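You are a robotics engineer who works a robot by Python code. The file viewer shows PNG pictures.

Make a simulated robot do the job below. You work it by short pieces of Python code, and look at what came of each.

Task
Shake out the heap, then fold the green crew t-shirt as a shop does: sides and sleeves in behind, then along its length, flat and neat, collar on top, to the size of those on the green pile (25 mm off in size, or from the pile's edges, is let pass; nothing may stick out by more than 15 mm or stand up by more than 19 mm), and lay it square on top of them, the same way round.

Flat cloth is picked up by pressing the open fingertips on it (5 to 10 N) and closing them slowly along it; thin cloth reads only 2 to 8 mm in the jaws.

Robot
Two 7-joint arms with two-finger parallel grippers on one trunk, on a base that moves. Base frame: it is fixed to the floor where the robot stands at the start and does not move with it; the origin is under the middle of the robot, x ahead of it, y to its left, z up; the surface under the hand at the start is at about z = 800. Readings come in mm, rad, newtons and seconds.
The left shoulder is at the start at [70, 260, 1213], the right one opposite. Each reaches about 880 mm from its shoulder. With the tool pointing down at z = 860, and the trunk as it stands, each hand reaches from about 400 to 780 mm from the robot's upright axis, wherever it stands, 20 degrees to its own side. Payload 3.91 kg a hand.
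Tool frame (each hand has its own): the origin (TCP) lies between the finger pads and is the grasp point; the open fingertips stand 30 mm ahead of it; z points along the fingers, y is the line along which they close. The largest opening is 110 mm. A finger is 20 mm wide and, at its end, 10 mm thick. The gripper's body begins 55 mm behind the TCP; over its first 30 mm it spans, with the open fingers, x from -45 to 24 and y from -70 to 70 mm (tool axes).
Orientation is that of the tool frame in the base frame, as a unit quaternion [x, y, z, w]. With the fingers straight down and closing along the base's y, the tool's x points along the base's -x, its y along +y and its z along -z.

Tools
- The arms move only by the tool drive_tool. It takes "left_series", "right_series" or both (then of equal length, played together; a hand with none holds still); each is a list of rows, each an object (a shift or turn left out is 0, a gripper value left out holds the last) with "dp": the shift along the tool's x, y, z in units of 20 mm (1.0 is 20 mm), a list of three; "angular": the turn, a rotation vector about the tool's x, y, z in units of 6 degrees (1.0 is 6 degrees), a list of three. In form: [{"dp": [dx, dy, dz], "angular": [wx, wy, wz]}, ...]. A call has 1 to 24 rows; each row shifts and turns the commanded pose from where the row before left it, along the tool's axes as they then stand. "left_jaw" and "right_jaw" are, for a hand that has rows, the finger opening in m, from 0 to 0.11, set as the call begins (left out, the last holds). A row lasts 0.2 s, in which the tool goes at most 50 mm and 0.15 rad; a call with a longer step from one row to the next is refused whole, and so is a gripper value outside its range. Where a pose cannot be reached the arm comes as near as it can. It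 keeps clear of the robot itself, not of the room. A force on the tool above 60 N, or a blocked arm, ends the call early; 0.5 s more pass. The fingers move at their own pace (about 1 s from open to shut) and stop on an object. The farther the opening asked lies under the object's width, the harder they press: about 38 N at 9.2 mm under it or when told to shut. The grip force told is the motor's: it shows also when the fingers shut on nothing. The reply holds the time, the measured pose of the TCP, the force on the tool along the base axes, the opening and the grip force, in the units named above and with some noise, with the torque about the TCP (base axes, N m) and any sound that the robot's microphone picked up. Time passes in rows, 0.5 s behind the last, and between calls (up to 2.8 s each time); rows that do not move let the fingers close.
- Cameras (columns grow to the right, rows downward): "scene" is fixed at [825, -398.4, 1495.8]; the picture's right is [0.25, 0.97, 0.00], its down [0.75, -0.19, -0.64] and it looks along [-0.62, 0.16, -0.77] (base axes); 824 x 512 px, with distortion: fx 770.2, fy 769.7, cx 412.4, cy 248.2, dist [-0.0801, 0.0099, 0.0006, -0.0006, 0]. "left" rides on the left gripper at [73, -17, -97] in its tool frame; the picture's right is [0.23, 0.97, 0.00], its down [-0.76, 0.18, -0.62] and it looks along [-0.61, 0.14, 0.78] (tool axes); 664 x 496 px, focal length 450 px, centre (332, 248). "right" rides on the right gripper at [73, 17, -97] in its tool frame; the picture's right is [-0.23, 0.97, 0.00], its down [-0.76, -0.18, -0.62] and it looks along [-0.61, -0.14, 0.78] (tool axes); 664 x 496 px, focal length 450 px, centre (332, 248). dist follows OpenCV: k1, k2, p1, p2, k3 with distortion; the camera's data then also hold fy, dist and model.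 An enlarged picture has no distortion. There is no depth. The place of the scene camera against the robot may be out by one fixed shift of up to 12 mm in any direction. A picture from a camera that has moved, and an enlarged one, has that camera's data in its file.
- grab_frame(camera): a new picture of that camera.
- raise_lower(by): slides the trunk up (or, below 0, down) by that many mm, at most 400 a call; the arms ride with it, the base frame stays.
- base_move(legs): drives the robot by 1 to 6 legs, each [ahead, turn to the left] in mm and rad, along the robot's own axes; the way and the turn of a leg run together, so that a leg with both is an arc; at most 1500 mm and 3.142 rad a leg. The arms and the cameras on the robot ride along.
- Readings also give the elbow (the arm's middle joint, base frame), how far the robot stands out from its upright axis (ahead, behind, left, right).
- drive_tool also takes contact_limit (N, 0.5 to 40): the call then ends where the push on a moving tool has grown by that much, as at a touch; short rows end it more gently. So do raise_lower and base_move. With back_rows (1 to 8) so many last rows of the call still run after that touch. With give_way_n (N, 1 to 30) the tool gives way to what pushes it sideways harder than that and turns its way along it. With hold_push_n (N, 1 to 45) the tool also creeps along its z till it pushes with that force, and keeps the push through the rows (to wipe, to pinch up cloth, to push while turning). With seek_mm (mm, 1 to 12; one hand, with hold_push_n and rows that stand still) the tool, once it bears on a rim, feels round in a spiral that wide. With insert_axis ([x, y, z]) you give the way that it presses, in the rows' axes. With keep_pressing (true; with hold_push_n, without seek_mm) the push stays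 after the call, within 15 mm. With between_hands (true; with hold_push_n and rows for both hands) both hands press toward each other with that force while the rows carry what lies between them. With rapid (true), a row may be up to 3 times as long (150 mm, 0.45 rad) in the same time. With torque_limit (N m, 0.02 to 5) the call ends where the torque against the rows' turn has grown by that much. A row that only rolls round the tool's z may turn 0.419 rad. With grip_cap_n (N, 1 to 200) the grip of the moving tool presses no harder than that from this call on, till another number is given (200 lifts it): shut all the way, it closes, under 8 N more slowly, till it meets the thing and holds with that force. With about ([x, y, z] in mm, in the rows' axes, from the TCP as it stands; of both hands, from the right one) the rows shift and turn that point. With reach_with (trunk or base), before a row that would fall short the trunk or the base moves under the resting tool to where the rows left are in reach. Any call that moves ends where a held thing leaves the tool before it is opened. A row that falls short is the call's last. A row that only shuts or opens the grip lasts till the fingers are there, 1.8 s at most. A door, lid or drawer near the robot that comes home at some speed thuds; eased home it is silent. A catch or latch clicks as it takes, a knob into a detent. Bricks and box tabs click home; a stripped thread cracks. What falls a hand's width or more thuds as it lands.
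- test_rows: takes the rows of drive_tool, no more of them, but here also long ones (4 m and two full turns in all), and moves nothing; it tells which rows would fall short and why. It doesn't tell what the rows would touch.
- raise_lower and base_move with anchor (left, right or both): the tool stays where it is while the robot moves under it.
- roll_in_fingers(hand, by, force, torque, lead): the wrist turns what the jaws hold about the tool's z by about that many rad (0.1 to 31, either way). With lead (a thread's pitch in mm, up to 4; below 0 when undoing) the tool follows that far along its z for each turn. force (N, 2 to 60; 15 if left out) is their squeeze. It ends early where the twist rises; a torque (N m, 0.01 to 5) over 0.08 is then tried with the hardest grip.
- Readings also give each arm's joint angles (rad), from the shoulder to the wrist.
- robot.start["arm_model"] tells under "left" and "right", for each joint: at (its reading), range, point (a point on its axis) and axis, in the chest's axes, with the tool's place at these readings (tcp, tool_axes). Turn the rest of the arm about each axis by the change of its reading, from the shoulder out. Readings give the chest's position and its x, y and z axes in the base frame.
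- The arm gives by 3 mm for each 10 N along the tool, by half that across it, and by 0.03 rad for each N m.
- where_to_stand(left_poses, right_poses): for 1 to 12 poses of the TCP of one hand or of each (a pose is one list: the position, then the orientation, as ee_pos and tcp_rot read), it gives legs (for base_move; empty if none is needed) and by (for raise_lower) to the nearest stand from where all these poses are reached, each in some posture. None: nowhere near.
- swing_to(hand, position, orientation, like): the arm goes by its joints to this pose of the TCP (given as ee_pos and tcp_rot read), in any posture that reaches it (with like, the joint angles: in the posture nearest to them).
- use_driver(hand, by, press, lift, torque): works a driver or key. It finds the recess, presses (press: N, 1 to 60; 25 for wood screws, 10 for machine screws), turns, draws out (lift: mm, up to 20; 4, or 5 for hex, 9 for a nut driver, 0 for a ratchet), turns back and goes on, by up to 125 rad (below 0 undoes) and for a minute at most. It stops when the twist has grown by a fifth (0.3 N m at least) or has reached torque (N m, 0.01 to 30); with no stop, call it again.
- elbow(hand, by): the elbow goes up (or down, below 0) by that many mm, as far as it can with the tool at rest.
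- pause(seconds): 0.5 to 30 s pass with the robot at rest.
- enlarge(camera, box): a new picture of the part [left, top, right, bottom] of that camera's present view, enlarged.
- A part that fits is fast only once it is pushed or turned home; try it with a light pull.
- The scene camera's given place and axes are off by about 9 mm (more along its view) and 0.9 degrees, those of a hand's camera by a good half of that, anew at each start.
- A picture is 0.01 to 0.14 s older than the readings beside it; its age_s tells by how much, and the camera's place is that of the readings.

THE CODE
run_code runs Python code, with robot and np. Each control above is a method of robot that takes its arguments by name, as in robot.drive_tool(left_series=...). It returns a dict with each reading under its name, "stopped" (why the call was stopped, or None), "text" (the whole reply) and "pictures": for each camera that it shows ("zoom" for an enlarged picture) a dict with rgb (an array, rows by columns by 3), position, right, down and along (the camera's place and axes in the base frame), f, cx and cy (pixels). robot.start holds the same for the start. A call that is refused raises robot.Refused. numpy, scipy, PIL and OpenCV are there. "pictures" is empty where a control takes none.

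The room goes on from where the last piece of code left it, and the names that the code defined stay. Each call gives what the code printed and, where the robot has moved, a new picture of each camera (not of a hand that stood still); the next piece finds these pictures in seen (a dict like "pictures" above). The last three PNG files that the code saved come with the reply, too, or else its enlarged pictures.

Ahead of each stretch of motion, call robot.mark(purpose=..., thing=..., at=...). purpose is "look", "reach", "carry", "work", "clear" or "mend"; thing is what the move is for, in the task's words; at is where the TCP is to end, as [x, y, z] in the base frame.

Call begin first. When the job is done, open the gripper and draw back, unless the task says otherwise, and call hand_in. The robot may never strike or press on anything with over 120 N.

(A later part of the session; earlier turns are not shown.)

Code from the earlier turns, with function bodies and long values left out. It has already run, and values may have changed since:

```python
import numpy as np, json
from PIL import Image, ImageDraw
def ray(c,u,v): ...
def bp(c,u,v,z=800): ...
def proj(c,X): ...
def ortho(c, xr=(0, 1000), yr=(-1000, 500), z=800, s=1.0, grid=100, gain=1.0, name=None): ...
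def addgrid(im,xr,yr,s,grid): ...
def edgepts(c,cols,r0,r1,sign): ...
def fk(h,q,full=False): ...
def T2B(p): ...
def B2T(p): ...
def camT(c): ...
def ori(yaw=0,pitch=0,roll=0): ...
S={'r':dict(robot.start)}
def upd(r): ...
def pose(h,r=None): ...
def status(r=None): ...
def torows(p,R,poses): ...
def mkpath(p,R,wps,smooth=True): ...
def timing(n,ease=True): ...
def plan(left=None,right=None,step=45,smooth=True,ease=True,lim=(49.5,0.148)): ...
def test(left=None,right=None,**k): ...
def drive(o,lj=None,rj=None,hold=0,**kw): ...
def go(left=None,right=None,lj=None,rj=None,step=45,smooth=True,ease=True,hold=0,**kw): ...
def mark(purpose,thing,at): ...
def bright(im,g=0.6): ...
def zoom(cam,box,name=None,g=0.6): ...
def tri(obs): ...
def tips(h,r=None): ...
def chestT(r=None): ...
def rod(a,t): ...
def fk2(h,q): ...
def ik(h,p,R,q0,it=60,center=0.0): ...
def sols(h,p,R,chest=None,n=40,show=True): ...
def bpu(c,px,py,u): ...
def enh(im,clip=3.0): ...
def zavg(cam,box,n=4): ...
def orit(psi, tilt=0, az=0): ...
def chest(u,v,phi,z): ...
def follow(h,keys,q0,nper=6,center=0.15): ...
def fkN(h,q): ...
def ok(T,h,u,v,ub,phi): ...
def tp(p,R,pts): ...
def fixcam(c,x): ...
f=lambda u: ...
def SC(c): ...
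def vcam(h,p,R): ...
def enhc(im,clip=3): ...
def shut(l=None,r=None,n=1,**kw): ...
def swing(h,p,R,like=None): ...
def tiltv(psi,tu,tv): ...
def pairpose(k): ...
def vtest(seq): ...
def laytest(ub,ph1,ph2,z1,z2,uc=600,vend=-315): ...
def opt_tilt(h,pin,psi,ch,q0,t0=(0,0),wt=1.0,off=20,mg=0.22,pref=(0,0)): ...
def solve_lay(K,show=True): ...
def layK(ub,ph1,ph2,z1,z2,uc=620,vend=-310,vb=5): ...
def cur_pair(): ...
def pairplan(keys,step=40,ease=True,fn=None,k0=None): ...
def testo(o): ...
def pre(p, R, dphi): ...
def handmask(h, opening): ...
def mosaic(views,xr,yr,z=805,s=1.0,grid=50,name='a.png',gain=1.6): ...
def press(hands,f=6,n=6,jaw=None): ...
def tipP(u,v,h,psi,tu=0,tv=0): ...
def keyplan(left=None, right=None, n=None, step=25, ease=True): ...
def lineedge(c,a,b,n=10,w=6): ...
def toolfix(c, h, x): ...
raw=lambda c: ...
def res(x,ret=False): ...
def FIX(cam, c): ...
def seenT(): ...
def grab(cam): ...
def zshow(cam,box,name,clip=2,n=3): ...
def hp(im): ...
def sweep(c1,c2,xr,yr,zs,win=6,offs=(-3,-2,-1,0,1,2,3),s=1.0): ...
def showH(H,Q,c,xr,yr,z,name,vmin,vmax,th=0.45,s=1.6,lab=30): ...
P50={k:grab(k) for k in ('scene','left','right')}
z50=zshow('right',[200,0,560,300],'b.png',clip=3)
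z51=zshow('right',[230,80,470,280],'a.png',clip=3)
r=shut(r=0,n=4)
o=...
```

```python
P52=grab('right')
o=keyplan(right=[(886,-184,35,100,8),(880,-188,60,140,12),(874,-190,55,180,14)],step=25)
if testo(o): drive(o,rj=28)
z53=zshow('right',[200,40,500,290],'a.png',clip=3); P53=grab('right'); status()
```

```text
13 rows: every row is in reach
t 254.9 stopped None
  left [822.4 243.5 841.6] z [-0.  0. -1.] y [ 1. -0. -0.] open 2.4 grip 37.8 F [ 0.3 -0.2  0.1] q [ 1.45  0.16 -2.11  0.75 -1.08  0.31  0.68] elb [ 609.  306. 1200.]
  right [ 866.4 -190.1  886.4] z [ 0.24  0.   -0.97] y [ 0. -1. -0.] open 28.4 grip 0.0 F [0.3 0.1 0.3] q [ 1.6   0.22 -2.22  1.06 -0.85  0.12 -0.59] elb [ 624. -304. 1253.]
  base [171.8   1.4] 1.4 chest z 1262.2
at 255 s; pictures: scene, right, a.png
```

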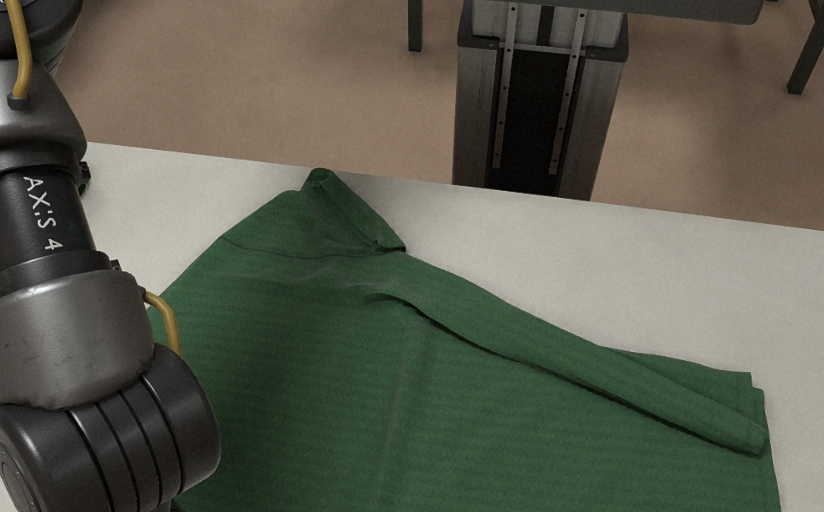

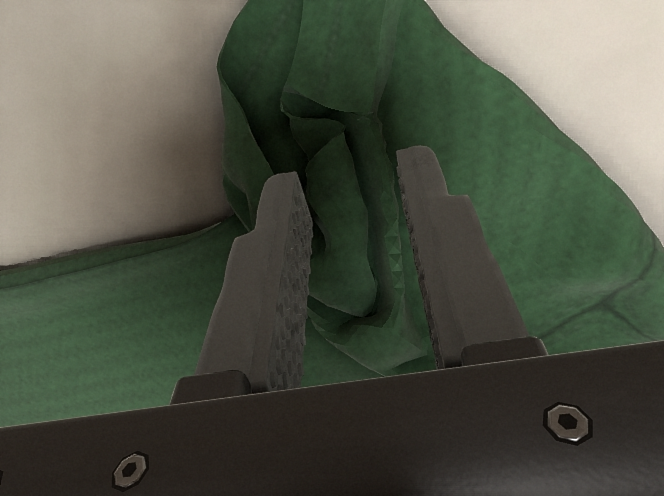

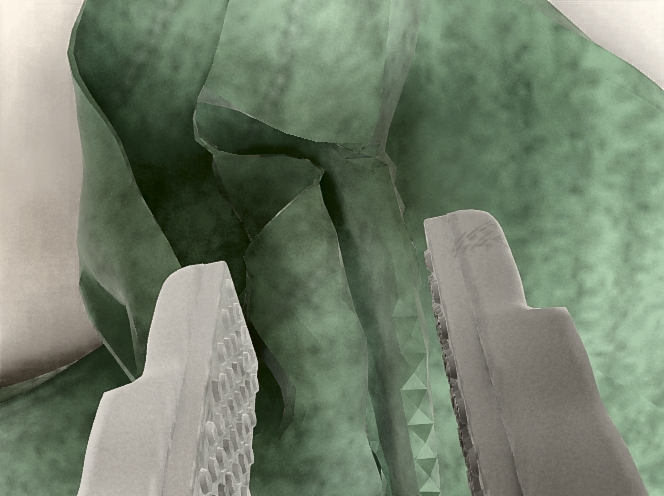

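```python
print('wedge',tri([(z53,322,172),(z51,388,85)]),'corner',tri([(z53,198,105),(z51,345,182)]),'kink',tri([(z53,385,152),(z51,365,3)]))
print('junction',np.round(bp(P53,610,300,812)))
for t_ in (14,20):
    o=keyplan(right=[(896,-186,40,180,t_),(898,-186,8,180,t_)],step=16)
    if testo(o): drive(o,rj=46); break
Image.fromarray(enhc(grab('right')['rgb'],2)).save('a.png'); status()
```

```text
wedge (array([ 884.5, -186.2,  812.9]), [1.2, 1.2]) corner (array([ 900.4, -161.9,  796.4]), [1.7, 1.7]) kink (array([ 885.8, -199.2,  812.2]), [1.0, 1.0])
junction [ 787. -288.  812.]
4 rows: every row is in reach
t 256.1 stopped None
  left [822.5 243.7 841.5] z [-0.  0. -1.] y [ 1. -0. -0.] open 2.4 grip 38.3 F [ 0.1 -0.6  0.2] q [ 1.45  0.16 -2.11  0.75 -1.09  0.3   0.68] elb [ 610.  306. 1200.]
  right [ 890.6 -185.9  839. ] z [ 0.24 -0.   -0.97] y [ 0. -1.  0.] open 45.6 grip 0.0 F [ 0.   0.1 -0.1] q [ 1.44  0.1  -2.21  0.71 -0.84  0.21 -0.74] elb [ 622. -261. 1196.]
  base [171.8   1.4] 1.4 chest z 1261.9
at 256 s; pictures: scene, right, a.png
```

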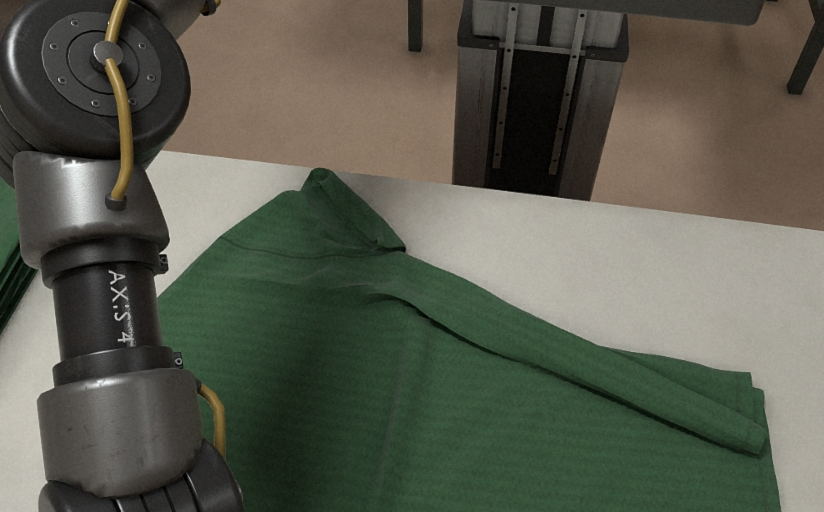

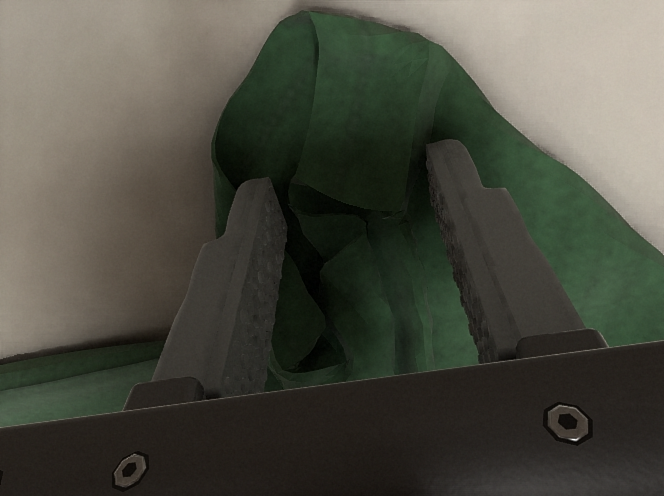

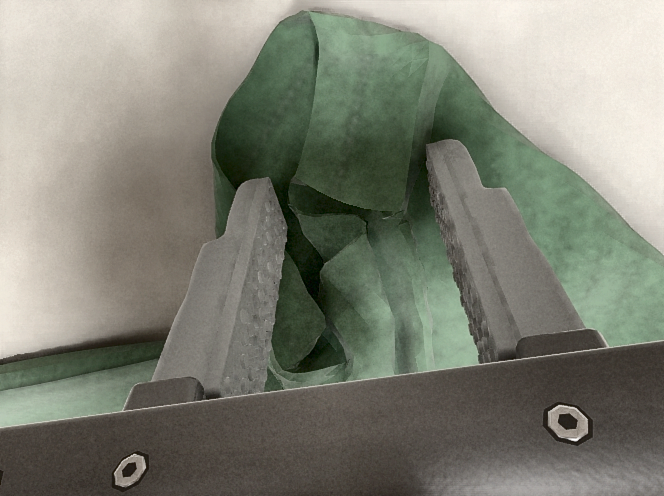

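```python
drive(keyplan(right=[(898,-186,4.5,180,14)],step=10))
r=shut(r=0,n=4); print(r['right_opening'],r['right_finger_force'])
for t_ in (28,36):
    o=keyplan(right=[(897,-195,40,180,18),(915,-235,68,180,24),(945,-258,45,180,t_)],step=22)
    if r['right_opening']>0.8 and testo(o): drive(o); break
status()
```

```text
4.8 5.5
7 rows: every row is in reach
t 264.6 stopped None
  left [822.3 243.5 841.6] z [-0.  0. -1.] y [ 1. -0. -0.] open 2.4 grip 37.8 F [ 0.3 -0.3  0.1] q [ 1.45  0.16 -2.11  0.75 -1.08  0.31  0.68] elb [ 609.  306. 1200.]
  right [ 930.  -257.5  873.8] z [ 0.47 -0.01 -0.88] y [-0.   -1.    0.01] open 4.8 grip 6.1 F [-0.1  0.9  0.3] q [ 1.48  0.32 -2.12  0.91 -0.69 -0.05 -0.83] elb [ 614. -342. 1215.]
  base [171.8   1.4] 1.4 chest z 1262.1
at 265 s; pictures: scene, right
```

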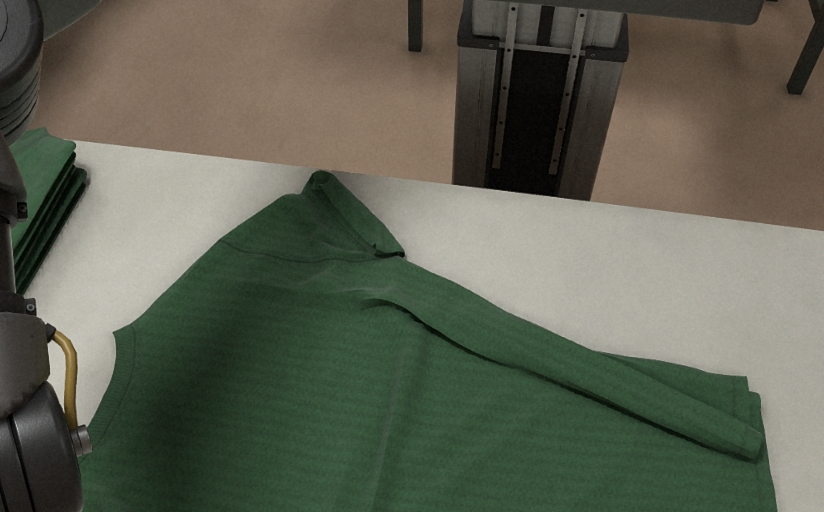

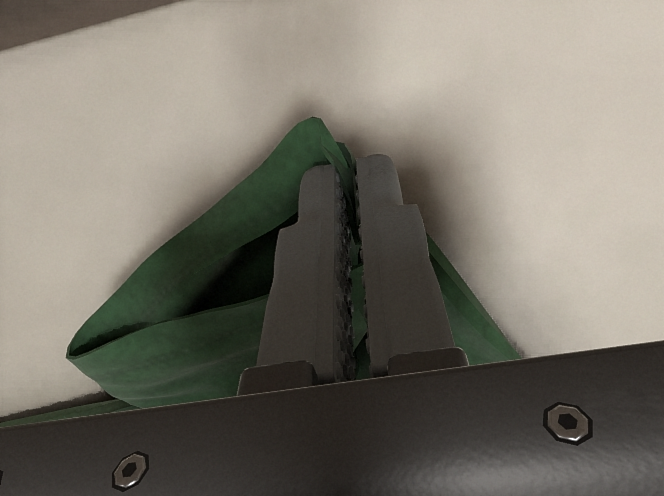

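```python
c=grab('scene'); print('near collar tip',np.round(bp(c,113,332,806)),'hem fold',np.round(bp(c,747,377,808)))
o=keyplan(left=[(808,244,32,270,3),(782,244,52,270,10),(755,244,56,270,18),(728,244,42,270,25),(712,244,24,270,28)],
          right=[(900,-254,105,180,20),(830,-248,150,180,12),(750,-246,165,180,10),(665,-250,130,180,14),(608,-255,62,180,18)],step=28)
if testo(o):
    mark('work','fold the far side and sleeve in behind',[575,-258,850]); drive(o)
status(); P54={k:grab(k) for k in ('scene','left','right')}
_=mosaic([(P54['scene'],None,0),(P54['right'],'right',5),(P54['left'],'left',3)],(240,840),(-460,320),z=808,s=1.3,name='a.png')
```

```text
near collar tip [ 547. -404.  806.] hem fold [489. 246. 808.]
16 rows: every row is in reach
t 268.3 stopped None
  left [697.8 244.8 851.8] z [ 0.46 -0.   -0.89] y [ 0.89 -0.    0.46] open 2.2 grip 38.1 F [ 0.1 -0.9 -0.1] q [ 1.42  0.61 -2.    1.9  -0.91 -0.73  1.14] elb [ 555.  464. 1199.]
  right [ 598.6 -255.2  891.8] z [ 0.31  0.   -0.95] y [ 0. -1. -0.] open 4.8 grip 5.3 F [0.1 0.4 0.2] q [ 1.57  0.7  -2.1   2.28 -1.14 -0.65 -0.04] elb [ 560. -470. 1245.]
  base [171.8   1.4] 1.4 chest z 1261.3
at 269 s; pictures: scene, right, left, a.png
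```

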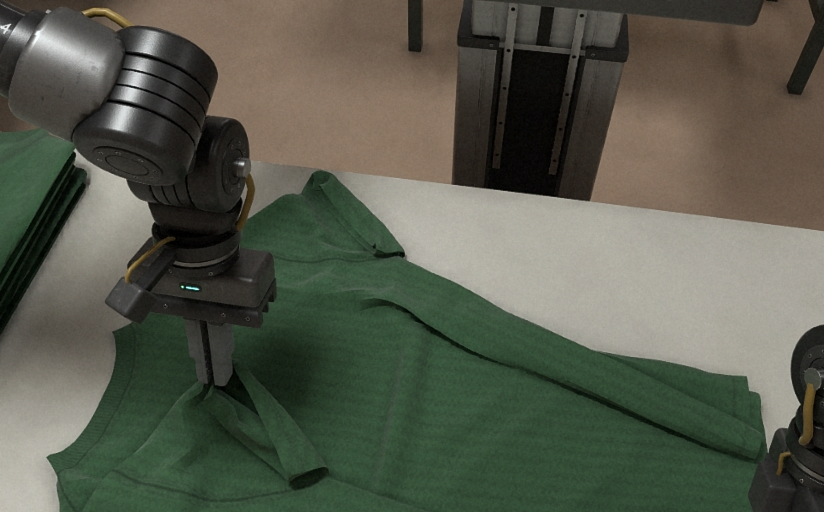

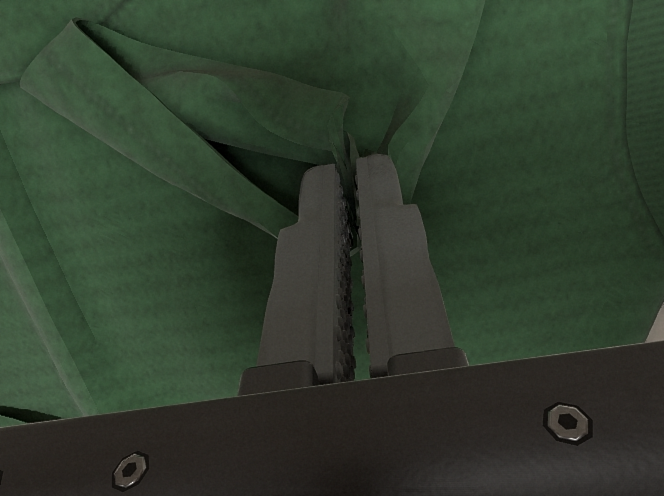

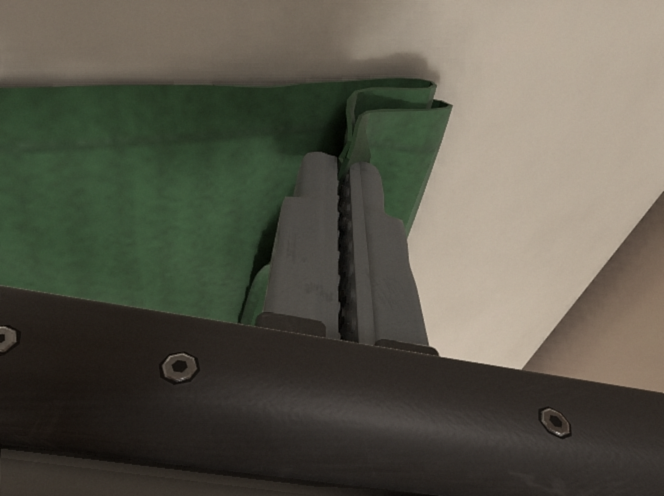

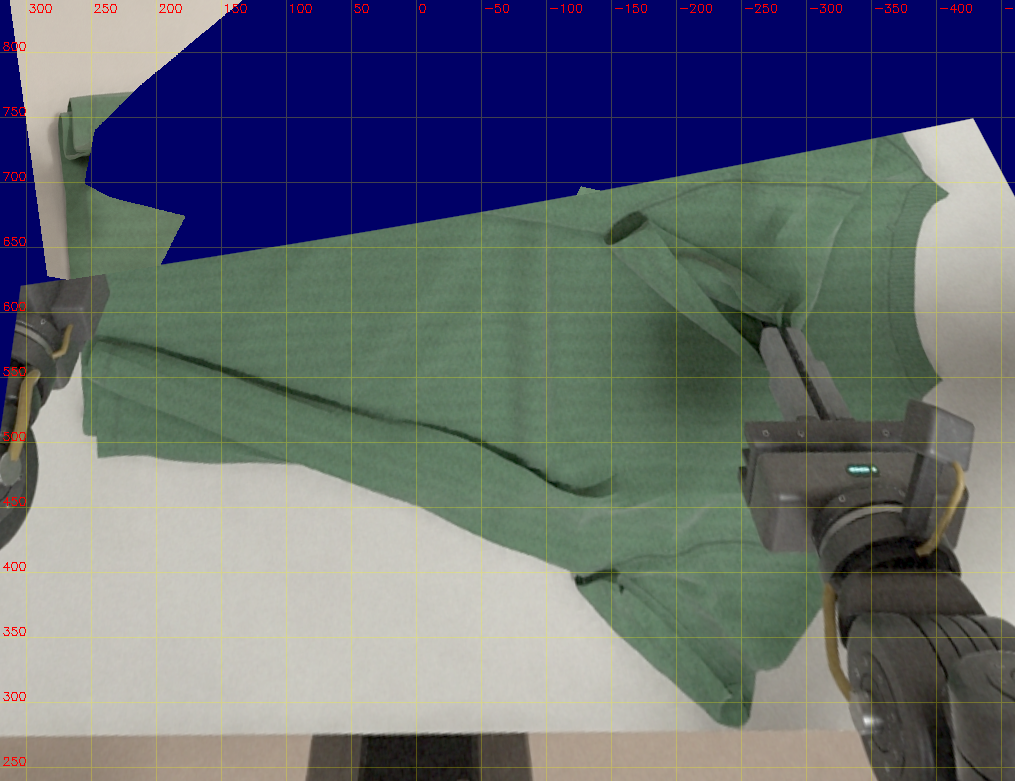

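```python
for tu_,tv_ in ((10,10),(5,5),(0,0)):
    o=keyplan(left=[(706,244,20,270,28),(700,244,15,270,28),(696,244,11,270,28)],
          right=[(606,-256,56,235,12,3),(601,-257,40,290,tu_,tv_),(594,-257,17,318,tu_,tv_)],step=28)
    if testo(o): drive(o); break
status(); P55={k:grab(k) for k in ('scene','left','right')}
_=mosaic([(P55['scene'],None,0),(P55['right'],'right',5),(P55['left'],'left',3)],(440,840),(-460,320),z=808,s=1.3,name='a.png')
```

```text
19 rows: every row is in reach
t 273.0 stopped None
  left [681.9 244.2 840. ] z [ 0.47 -0.   -0.88] y [ 0.88 -0.    0.47] open 2.2 grip 38.4 F [ 0.1 -1.2 -0.1] q [ 1.38  0.61 -2.01  1.93 -0.89 -0.79  1.14] elb [ 550.  466. 1189.]
  right [ 589.4 -262.1  848.7] z [ 0.17  0.17 -0.97] y [0.65 0.72 0.24] open 4.4 grip 4.3 F [0.5 0.4 0.2] q [ 1.48  0.85 -2.13  2.14 -0.81 -0.47 -2.85] elb [ 521. -516. 1222.]
  base [171.8   1.4] 1.4 chest z 1263.1
at 273 s; pictures: scene, right, left, a.png
```

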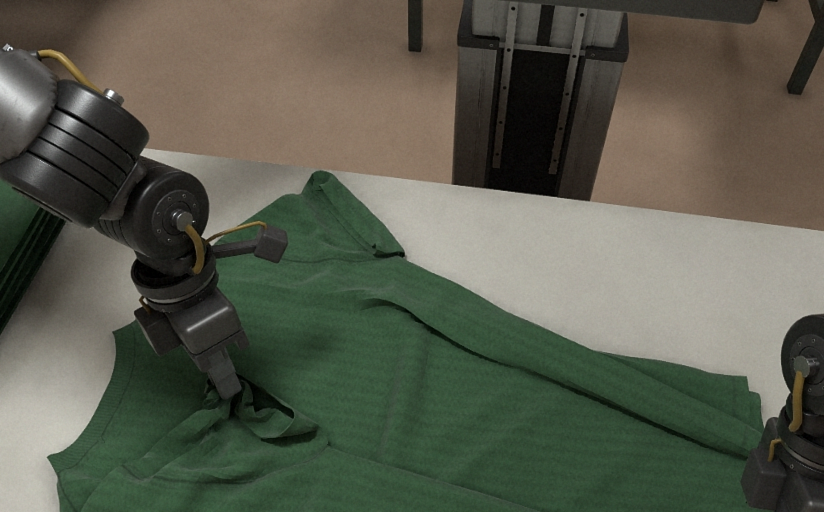

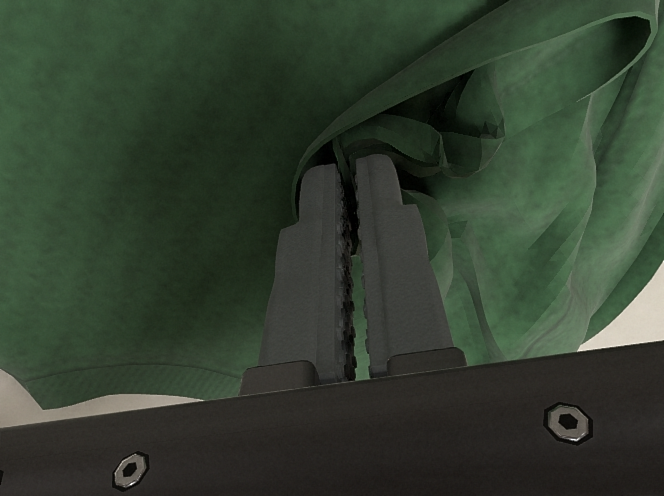

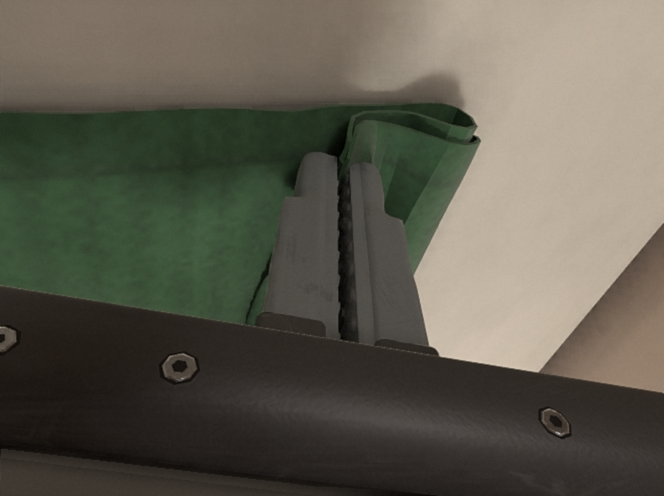

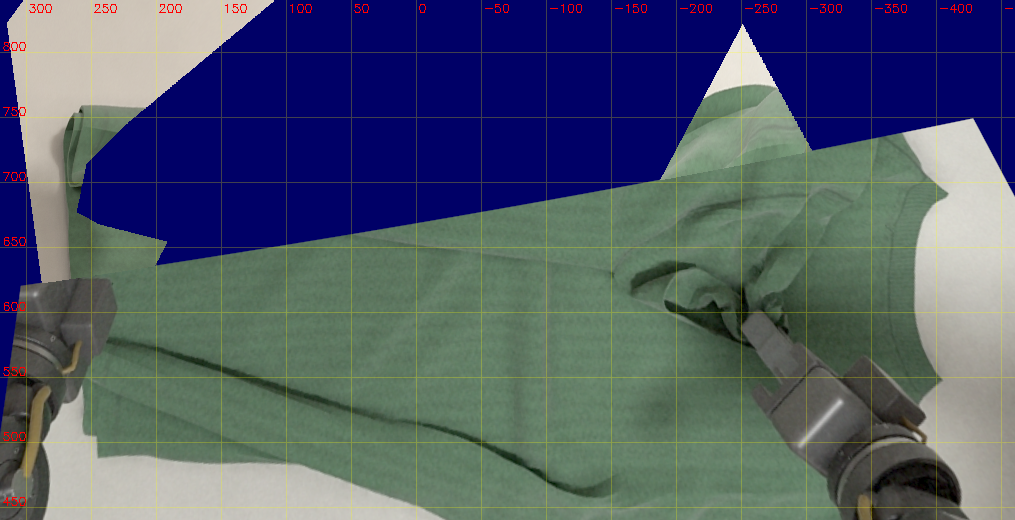

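```python
o=keyplan(right=[(592,-257,24,250,8,4),(586,-257,16,185,15,0)],step=28)
if testo(o): drive(o)
mark('clear','far side of the t-shirt',[620,-300,1000])
shut(l=22,r=22)
o=keyplan(left=[(682,244,38,270,26),(660,255,100,270,10),(620,265,130,270,0)],right=[(578,-257,45,185,15),(610,-280,120,140,5),(660,-320,170,100,0)],step=40)
if testo(o): drive(o,lj=34,rj=80)
status(); P56={k:grab(k) for k in ('scene','left','right')}
_=mosaic([(P56['right'],'right',80),(P56['left'],'left',34),(P56['scene'],None,0)],(240,840),(-460,320),z=810,s=1.3,name='a.png')
z56=zshow('scene',[30,340,400,512],'b.png')
```

```text
18 rows: every row is in reach
17 rows: every row is in reach
t 286.3 stopped None
  left [618.6 264.8 961.6] z [ 0.01 -0.   -1.  ] y [ 1.   -0.    0.01] open 34.2 grip 0.0 F [-0.1 -0.4  0.1] q [ 1.76  0.64 -2.    2.08 -1.22 -0.03  1.39] elb [ 551.  475. 1309.]
  right [ 659.9 -320.  1002.7] z [ 0. -0. -1.] y [-0.98 -0.17 -0.  ] open 79.8 grip 0.2 F [-0.1 -0.   0. ] q [ 1.89  0.8  -2.05  1.96 -1.26  0.1   0.98] elb [ 527. -502. 1337.]
  base [171.8   1.4] 1.4 chest z 1262.7
at 286 s; pictures: scene, right, left, a.png, b.png
```

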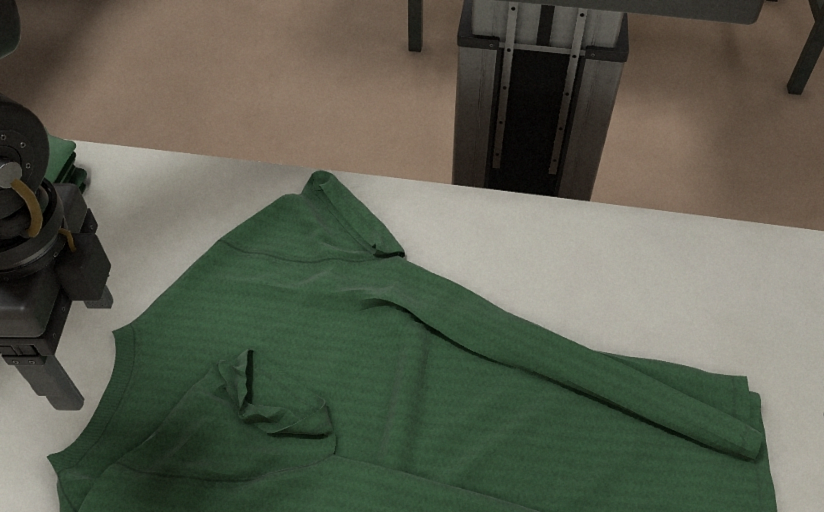

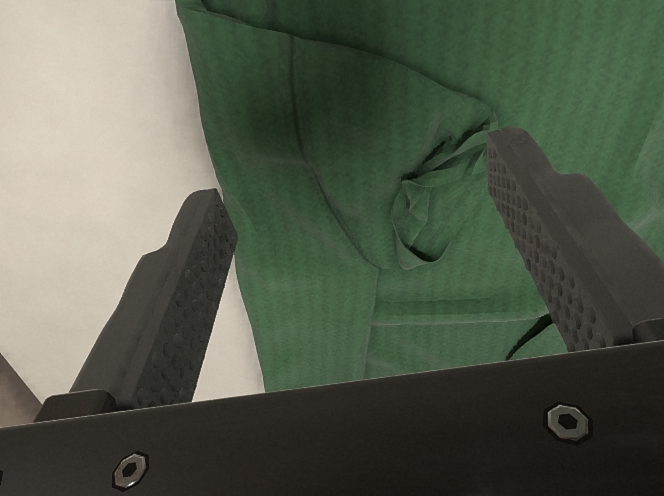

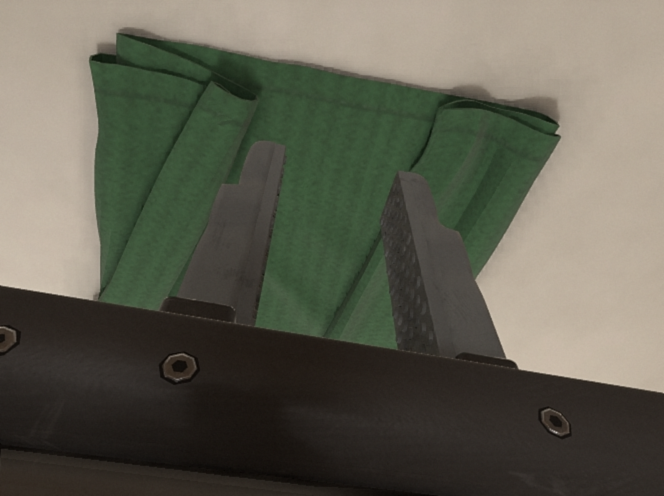

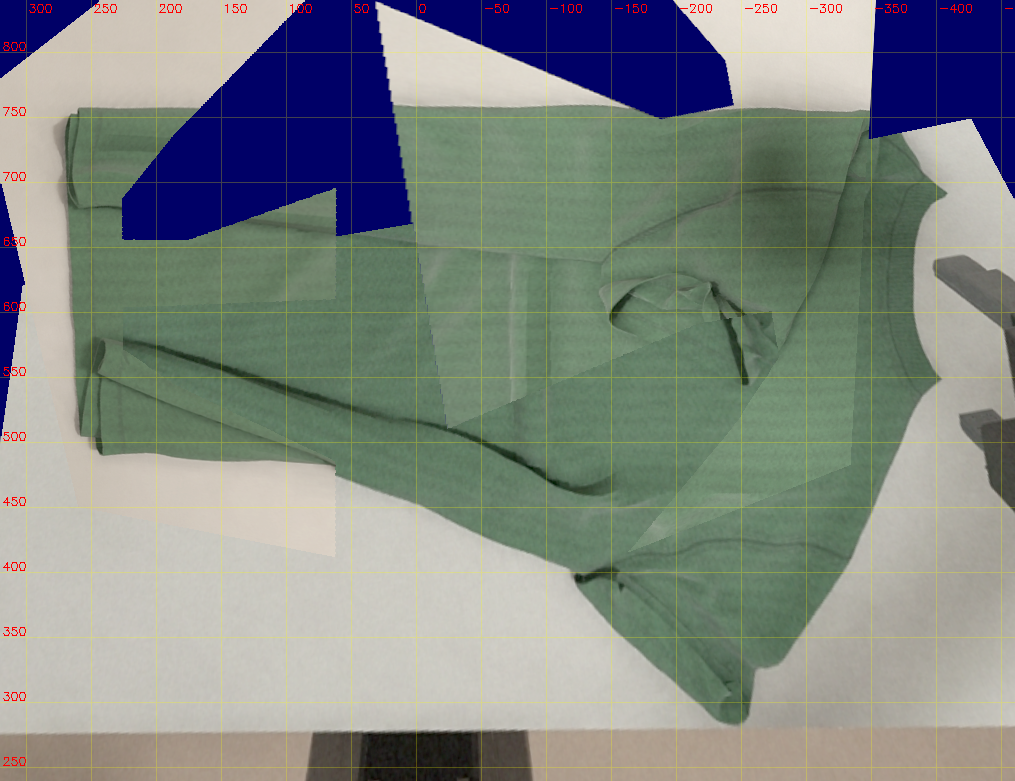

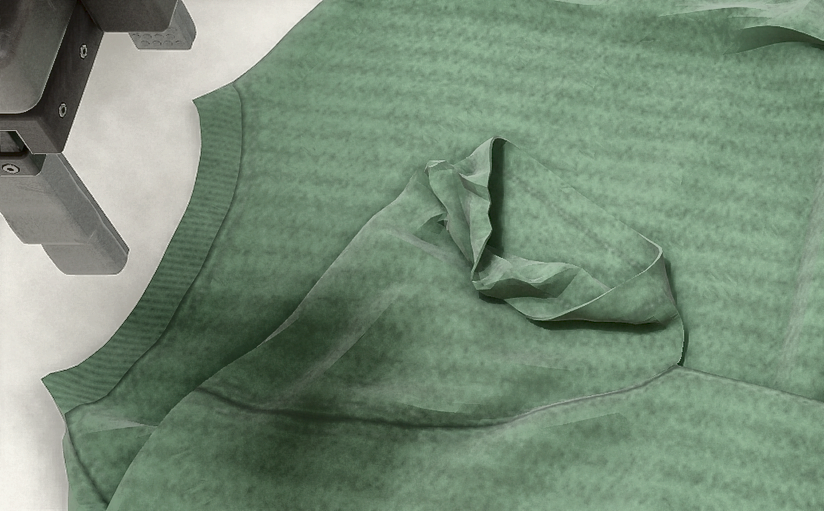

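```python
status()
```

```text
t 286.3 stopped None
  left [618.6 264.8 961.6] z [ 0.01 -0.   -1.  ] y [ 1.   -0.    0.01] open 34.2 grip 0.0 F [-0.1 -0.4  0.1] q [ 1.76  0.64 -2.    2.08 -1.22 -0.03  1.39] elb [ 551.  475. 1309.]
  right [ 659.9 -320.  1002.7] z [ 0. -0. -1.] y [-0.98 -0.17 -0.  ] open 79.8 grip 0.2 F [-0.1 -0.   0. ] q [ 1.89  0.8  -2.05  1.96 -1.26  0.1   0.98] elb [ 527. -502. 1337.]
  base [171.8   1.4] 1.4 chest z 1262.7
at 286 s; pictures: none, as the robot has not moved
```

```python
cs=grab('scene'); cl=grab('left'); cr=grab('right')
Image.fromarray(enhc(cs['rgb'],2)).resize((1236,768)).save('s.png')
Image.fromarray(np.hstack([enhc(cl['rgb'],2),enhc(cr['rgb'],2)])).save('h.png')
mosaic([(cr,'right',80),(cl,'left',34),(cs,None,0)],(250,850),(-480,330),z=808,s=1.5,name='m.png');
```

```text
at 286 s; pictures: s.png, h.png, m.png
```

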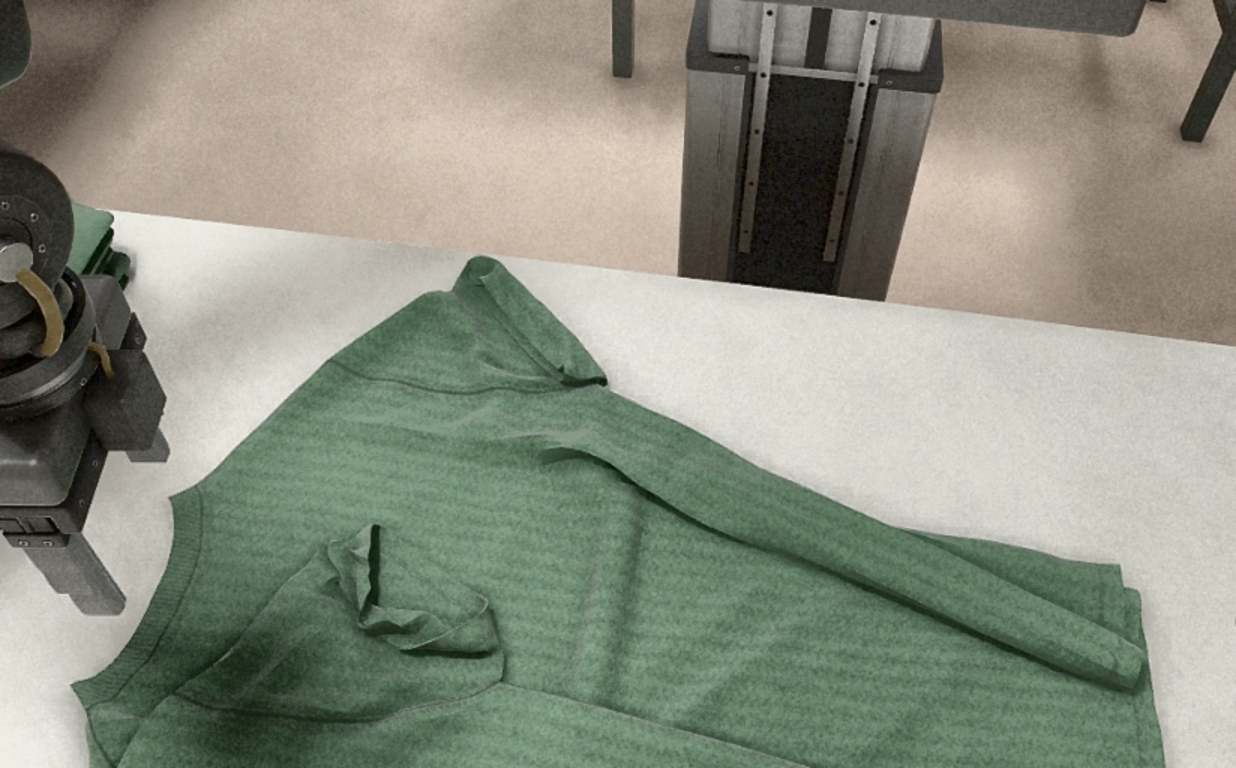

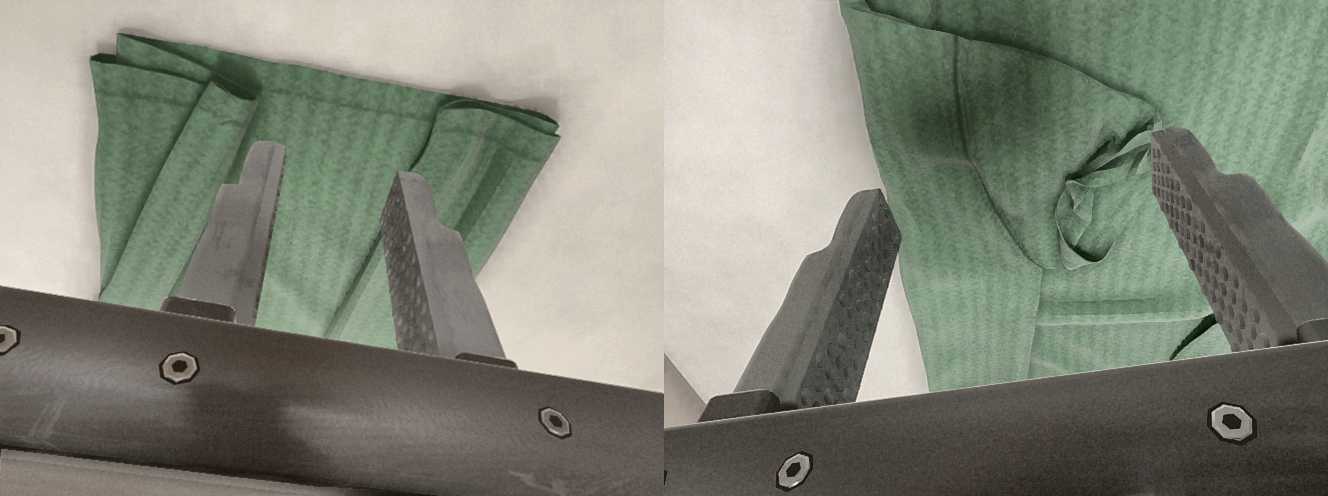

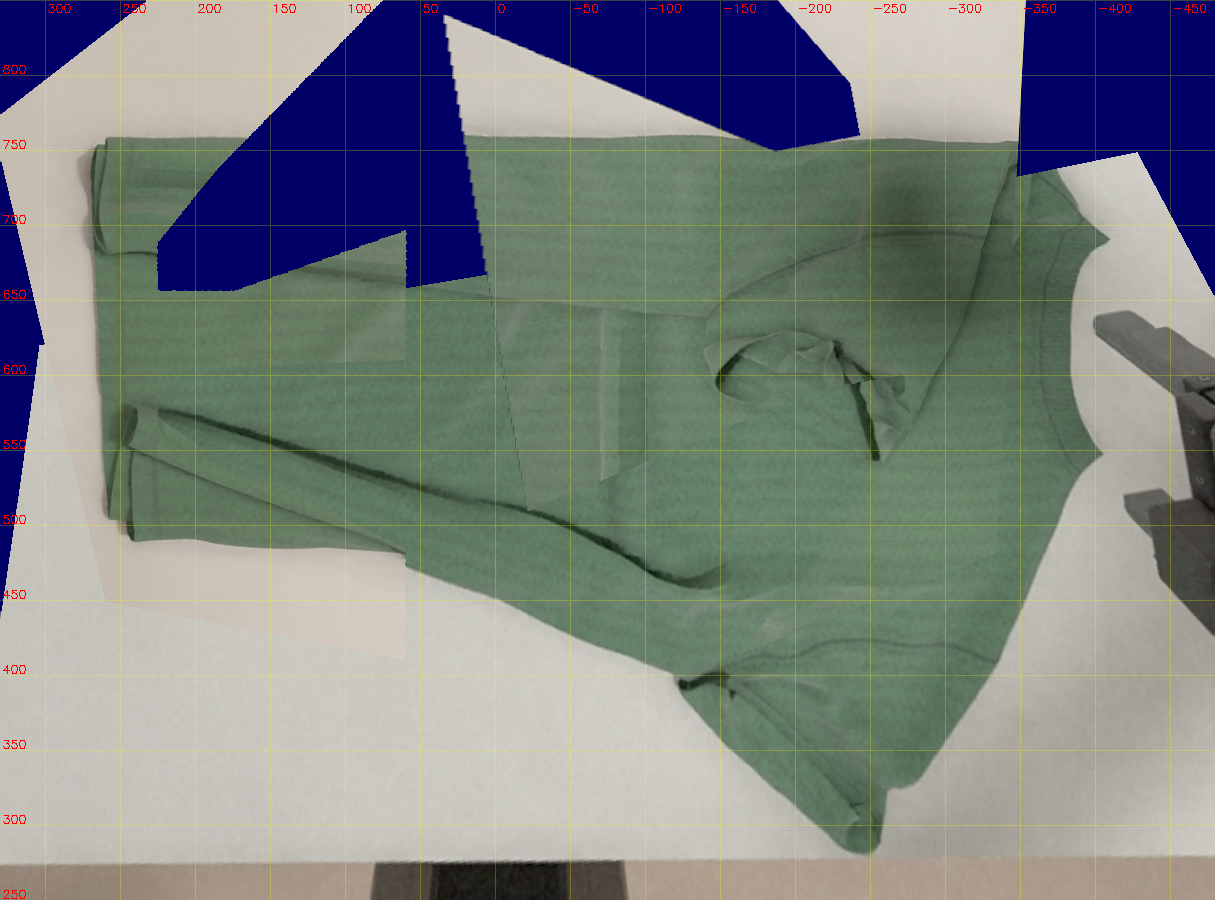

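```python
z1=zshow('scene',[195,330,355,450],'z1.png',2)
z2=zshow('scene',[260,160,430,290],'z2.png',2)
z3=zshow('right',[370,80,530,290],'z3.png',2)
```

```text
at 286 s; pictures: z1.png, z2.png, z3.png
```

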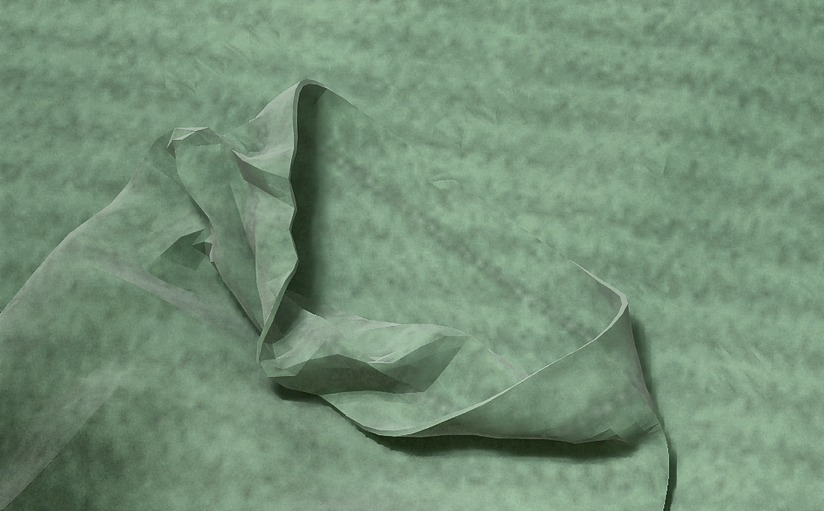

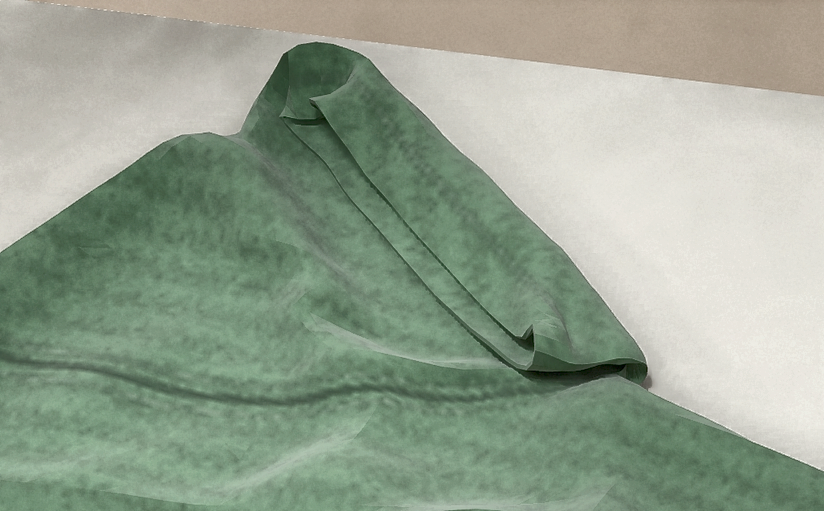

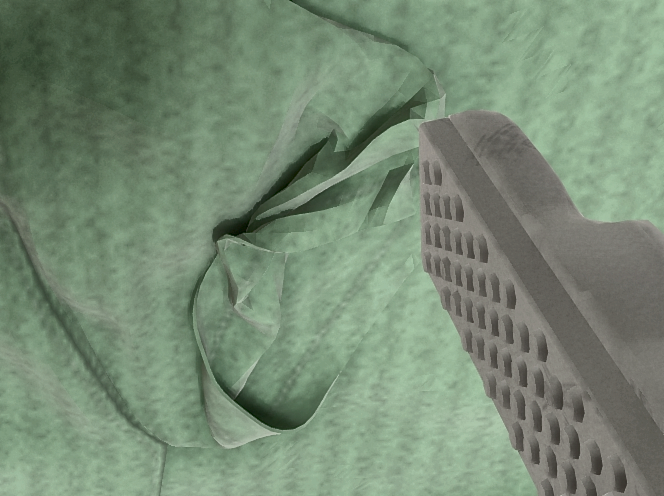

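```python
print(tri([(z1,260,372),(z3,218,238)]))
print(tri([(z1,660,430),(z3,228,446)]))
print(tri([(z1,626,298),(z3,295,428)]))
print(tri([(z1,380,433),(z3,194,318)]))
print(tri([(z1,178,130),(z3,432,72)]))
for p in [(305,80),(440,180),(540,235),(600,282)]: print(bp(z1,*p,808))
H,Q=sweep(z1,z3,(520,680),(-310,-110),list(range(803,845,2)),win=4)
showH(H,Q,z1,(520,680),(-310,-110),815,'H.png',803,843,s=3.2,lab=14)
```

```text
(array([ 626.1, -235.8,  826.4]), [1.0, 1.0])
(array([ 618.5, -147.1,  815.8]), [1.8, 1.8])
(array([ 595.7, -160.9,  825.3]), [0.9, 0.9])
(array([ 632.7, -206.2,  822.6]), [2.0, 2.0])
(array([ 567.9, -277.8,  817.9]), [1.2, 1.2])
[ 542.52833586 -255.78881962  808.        ]
[ 563.5639836  -215.70277141  808.        ]
[ 573.69010692 -188.45684327  808.        ]
[ 583.17473491 -171.5185081   808.        ]
offset 2 score 0.54 parallax 1.0
at 286 s; pictures: H.png
```

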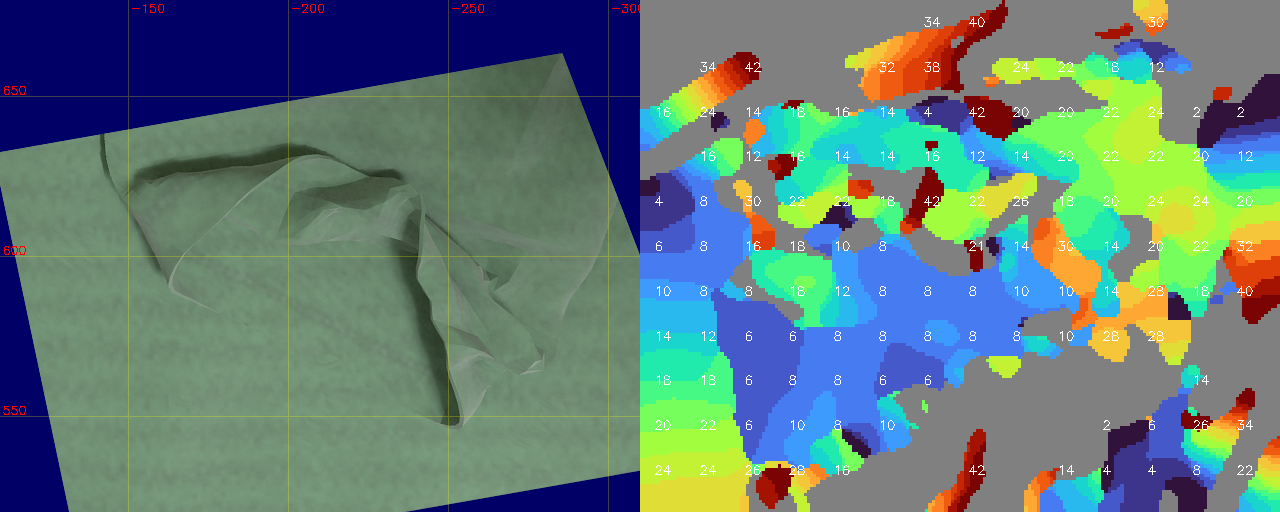

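```python
mark('work','far sleeve cuff of the green t-shirt (smooth flat)',(515,-193,880))
upd(robot.raise_lower(by=125,anchor='both'))
status()
R_=[(664,-243,60,98),(652,-236,17,96),(620,-226,15,94),(590,-216,12,92),(560,-206,10,90),(536,-199,13,90),(505,-205,60,90),(420,-245,110,90,-5,0)]
L_=[(590,215,128,270),(575,185,127,270),(560,160,125,270),(545,135,123,270),(530,110,121,270),(518,90,120,270),(495,55,116,270),(455,0,110,270,-3,0)]
o=keyplan(left=L_,right=R_,step=22)
ok=testo(o)
```

```text
t 288.8 stopped None
  left [618.5 264.5 961. ] z [ 0.01  0.   -1.  ] y [ 1.   -0.    0.01] open 34.2 grip 0.0 F [ 0.1 -0.   0. ] q [ 1.5   0.58 -2.1   1.88 -1.04 -0.22  1.23] elb [ 562.  457. 1348.]
  right [ 659.5 -320.  1001.3] z [ 0. -0. -1.] y [-0.98 -0.17 -0.  ] open 79.8 grip 0.1 F [ 0.  -0.1  0.1] q [ 1.62  0.75 -2.13  1.82 -1.06 -0.09  0.88] elb [ 547. -488. 1385.]
  base [171.8   1.4] 1.4 chest z 1386.4
23 rows: every row is in reach
at 289 s; pictures: scene
```

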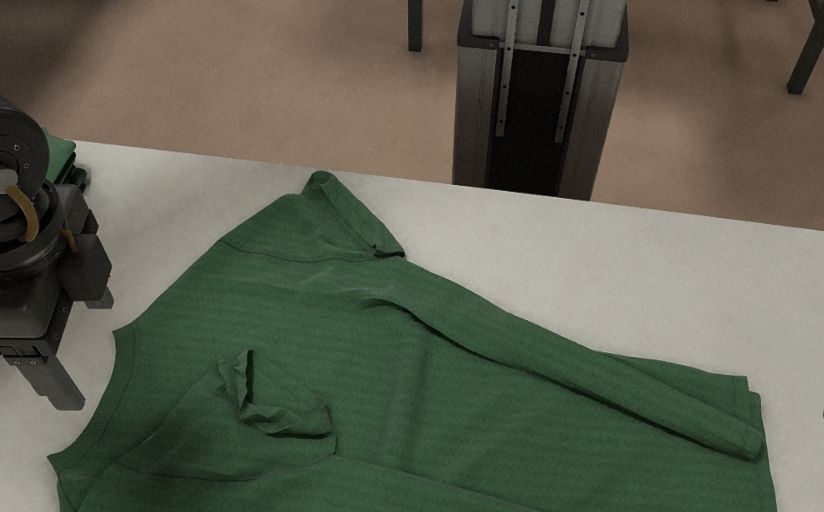

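```python
o=keyplan(left=[(560,150,122,270),(530,100,120,270)],right=[(660,-244,65,98),(654,-237,17,96)],step=30)
drive(o,rj=0)
o=keyplan(left=[(520,85,119,270),(510,70,118,270),(500,55,117,270),(490,40,116,270),(478,22,114,270),(455,0,110,270,-3,0)],
          right=[(620,-226,15,94),(590,-216,12,92),(560,-206,10,90),(536,-199,12,90),(500,-205,60,90),(400,-245,110,90,-7,0)],step=17)
print(len(o['left']))
drive(o)
status()
cs=grab('scene'); cl=grab('left'); cr=grab('right')
Image.fromarray(enhc(cs['rgb'],2)).resize((1236,768)).save('s.png')
Image.fromarray(np.hstack([enhc(cl['rgb'],2),enhc(cr['rgb'],2)])).save('h.png')
```

```text
19
t 295.0 stopped None
  left [ 4.576e+02 -4.000e-01  9.418e+02] z [-0.05  0.   -1.  ] y [ 1.    0.   -0.05] open 34.2 grip 0.1 F [-0.  -0.2  0.3] q [ 1.35 -0.18 -2.06  1.92 -1.19 -0.32  2.06] elb [ 594.  180. 1291.]
  right [ 404.1 -246.2  943.4] z [-0.12  0.   -0.99] y [-0.99  0.    0.12] open 0.0 grip 20.1 F [-0.2  0.   0. ] q [ 1.29  0.59 -2.22  2.42 -1.13 -0.63  1.75] elb [ 561. -440. 1277.]
  base [171.8   1.4] 1.4 chest z 1386.7
at 295 s; pictures: scene, right, left, s.png, h.png
```

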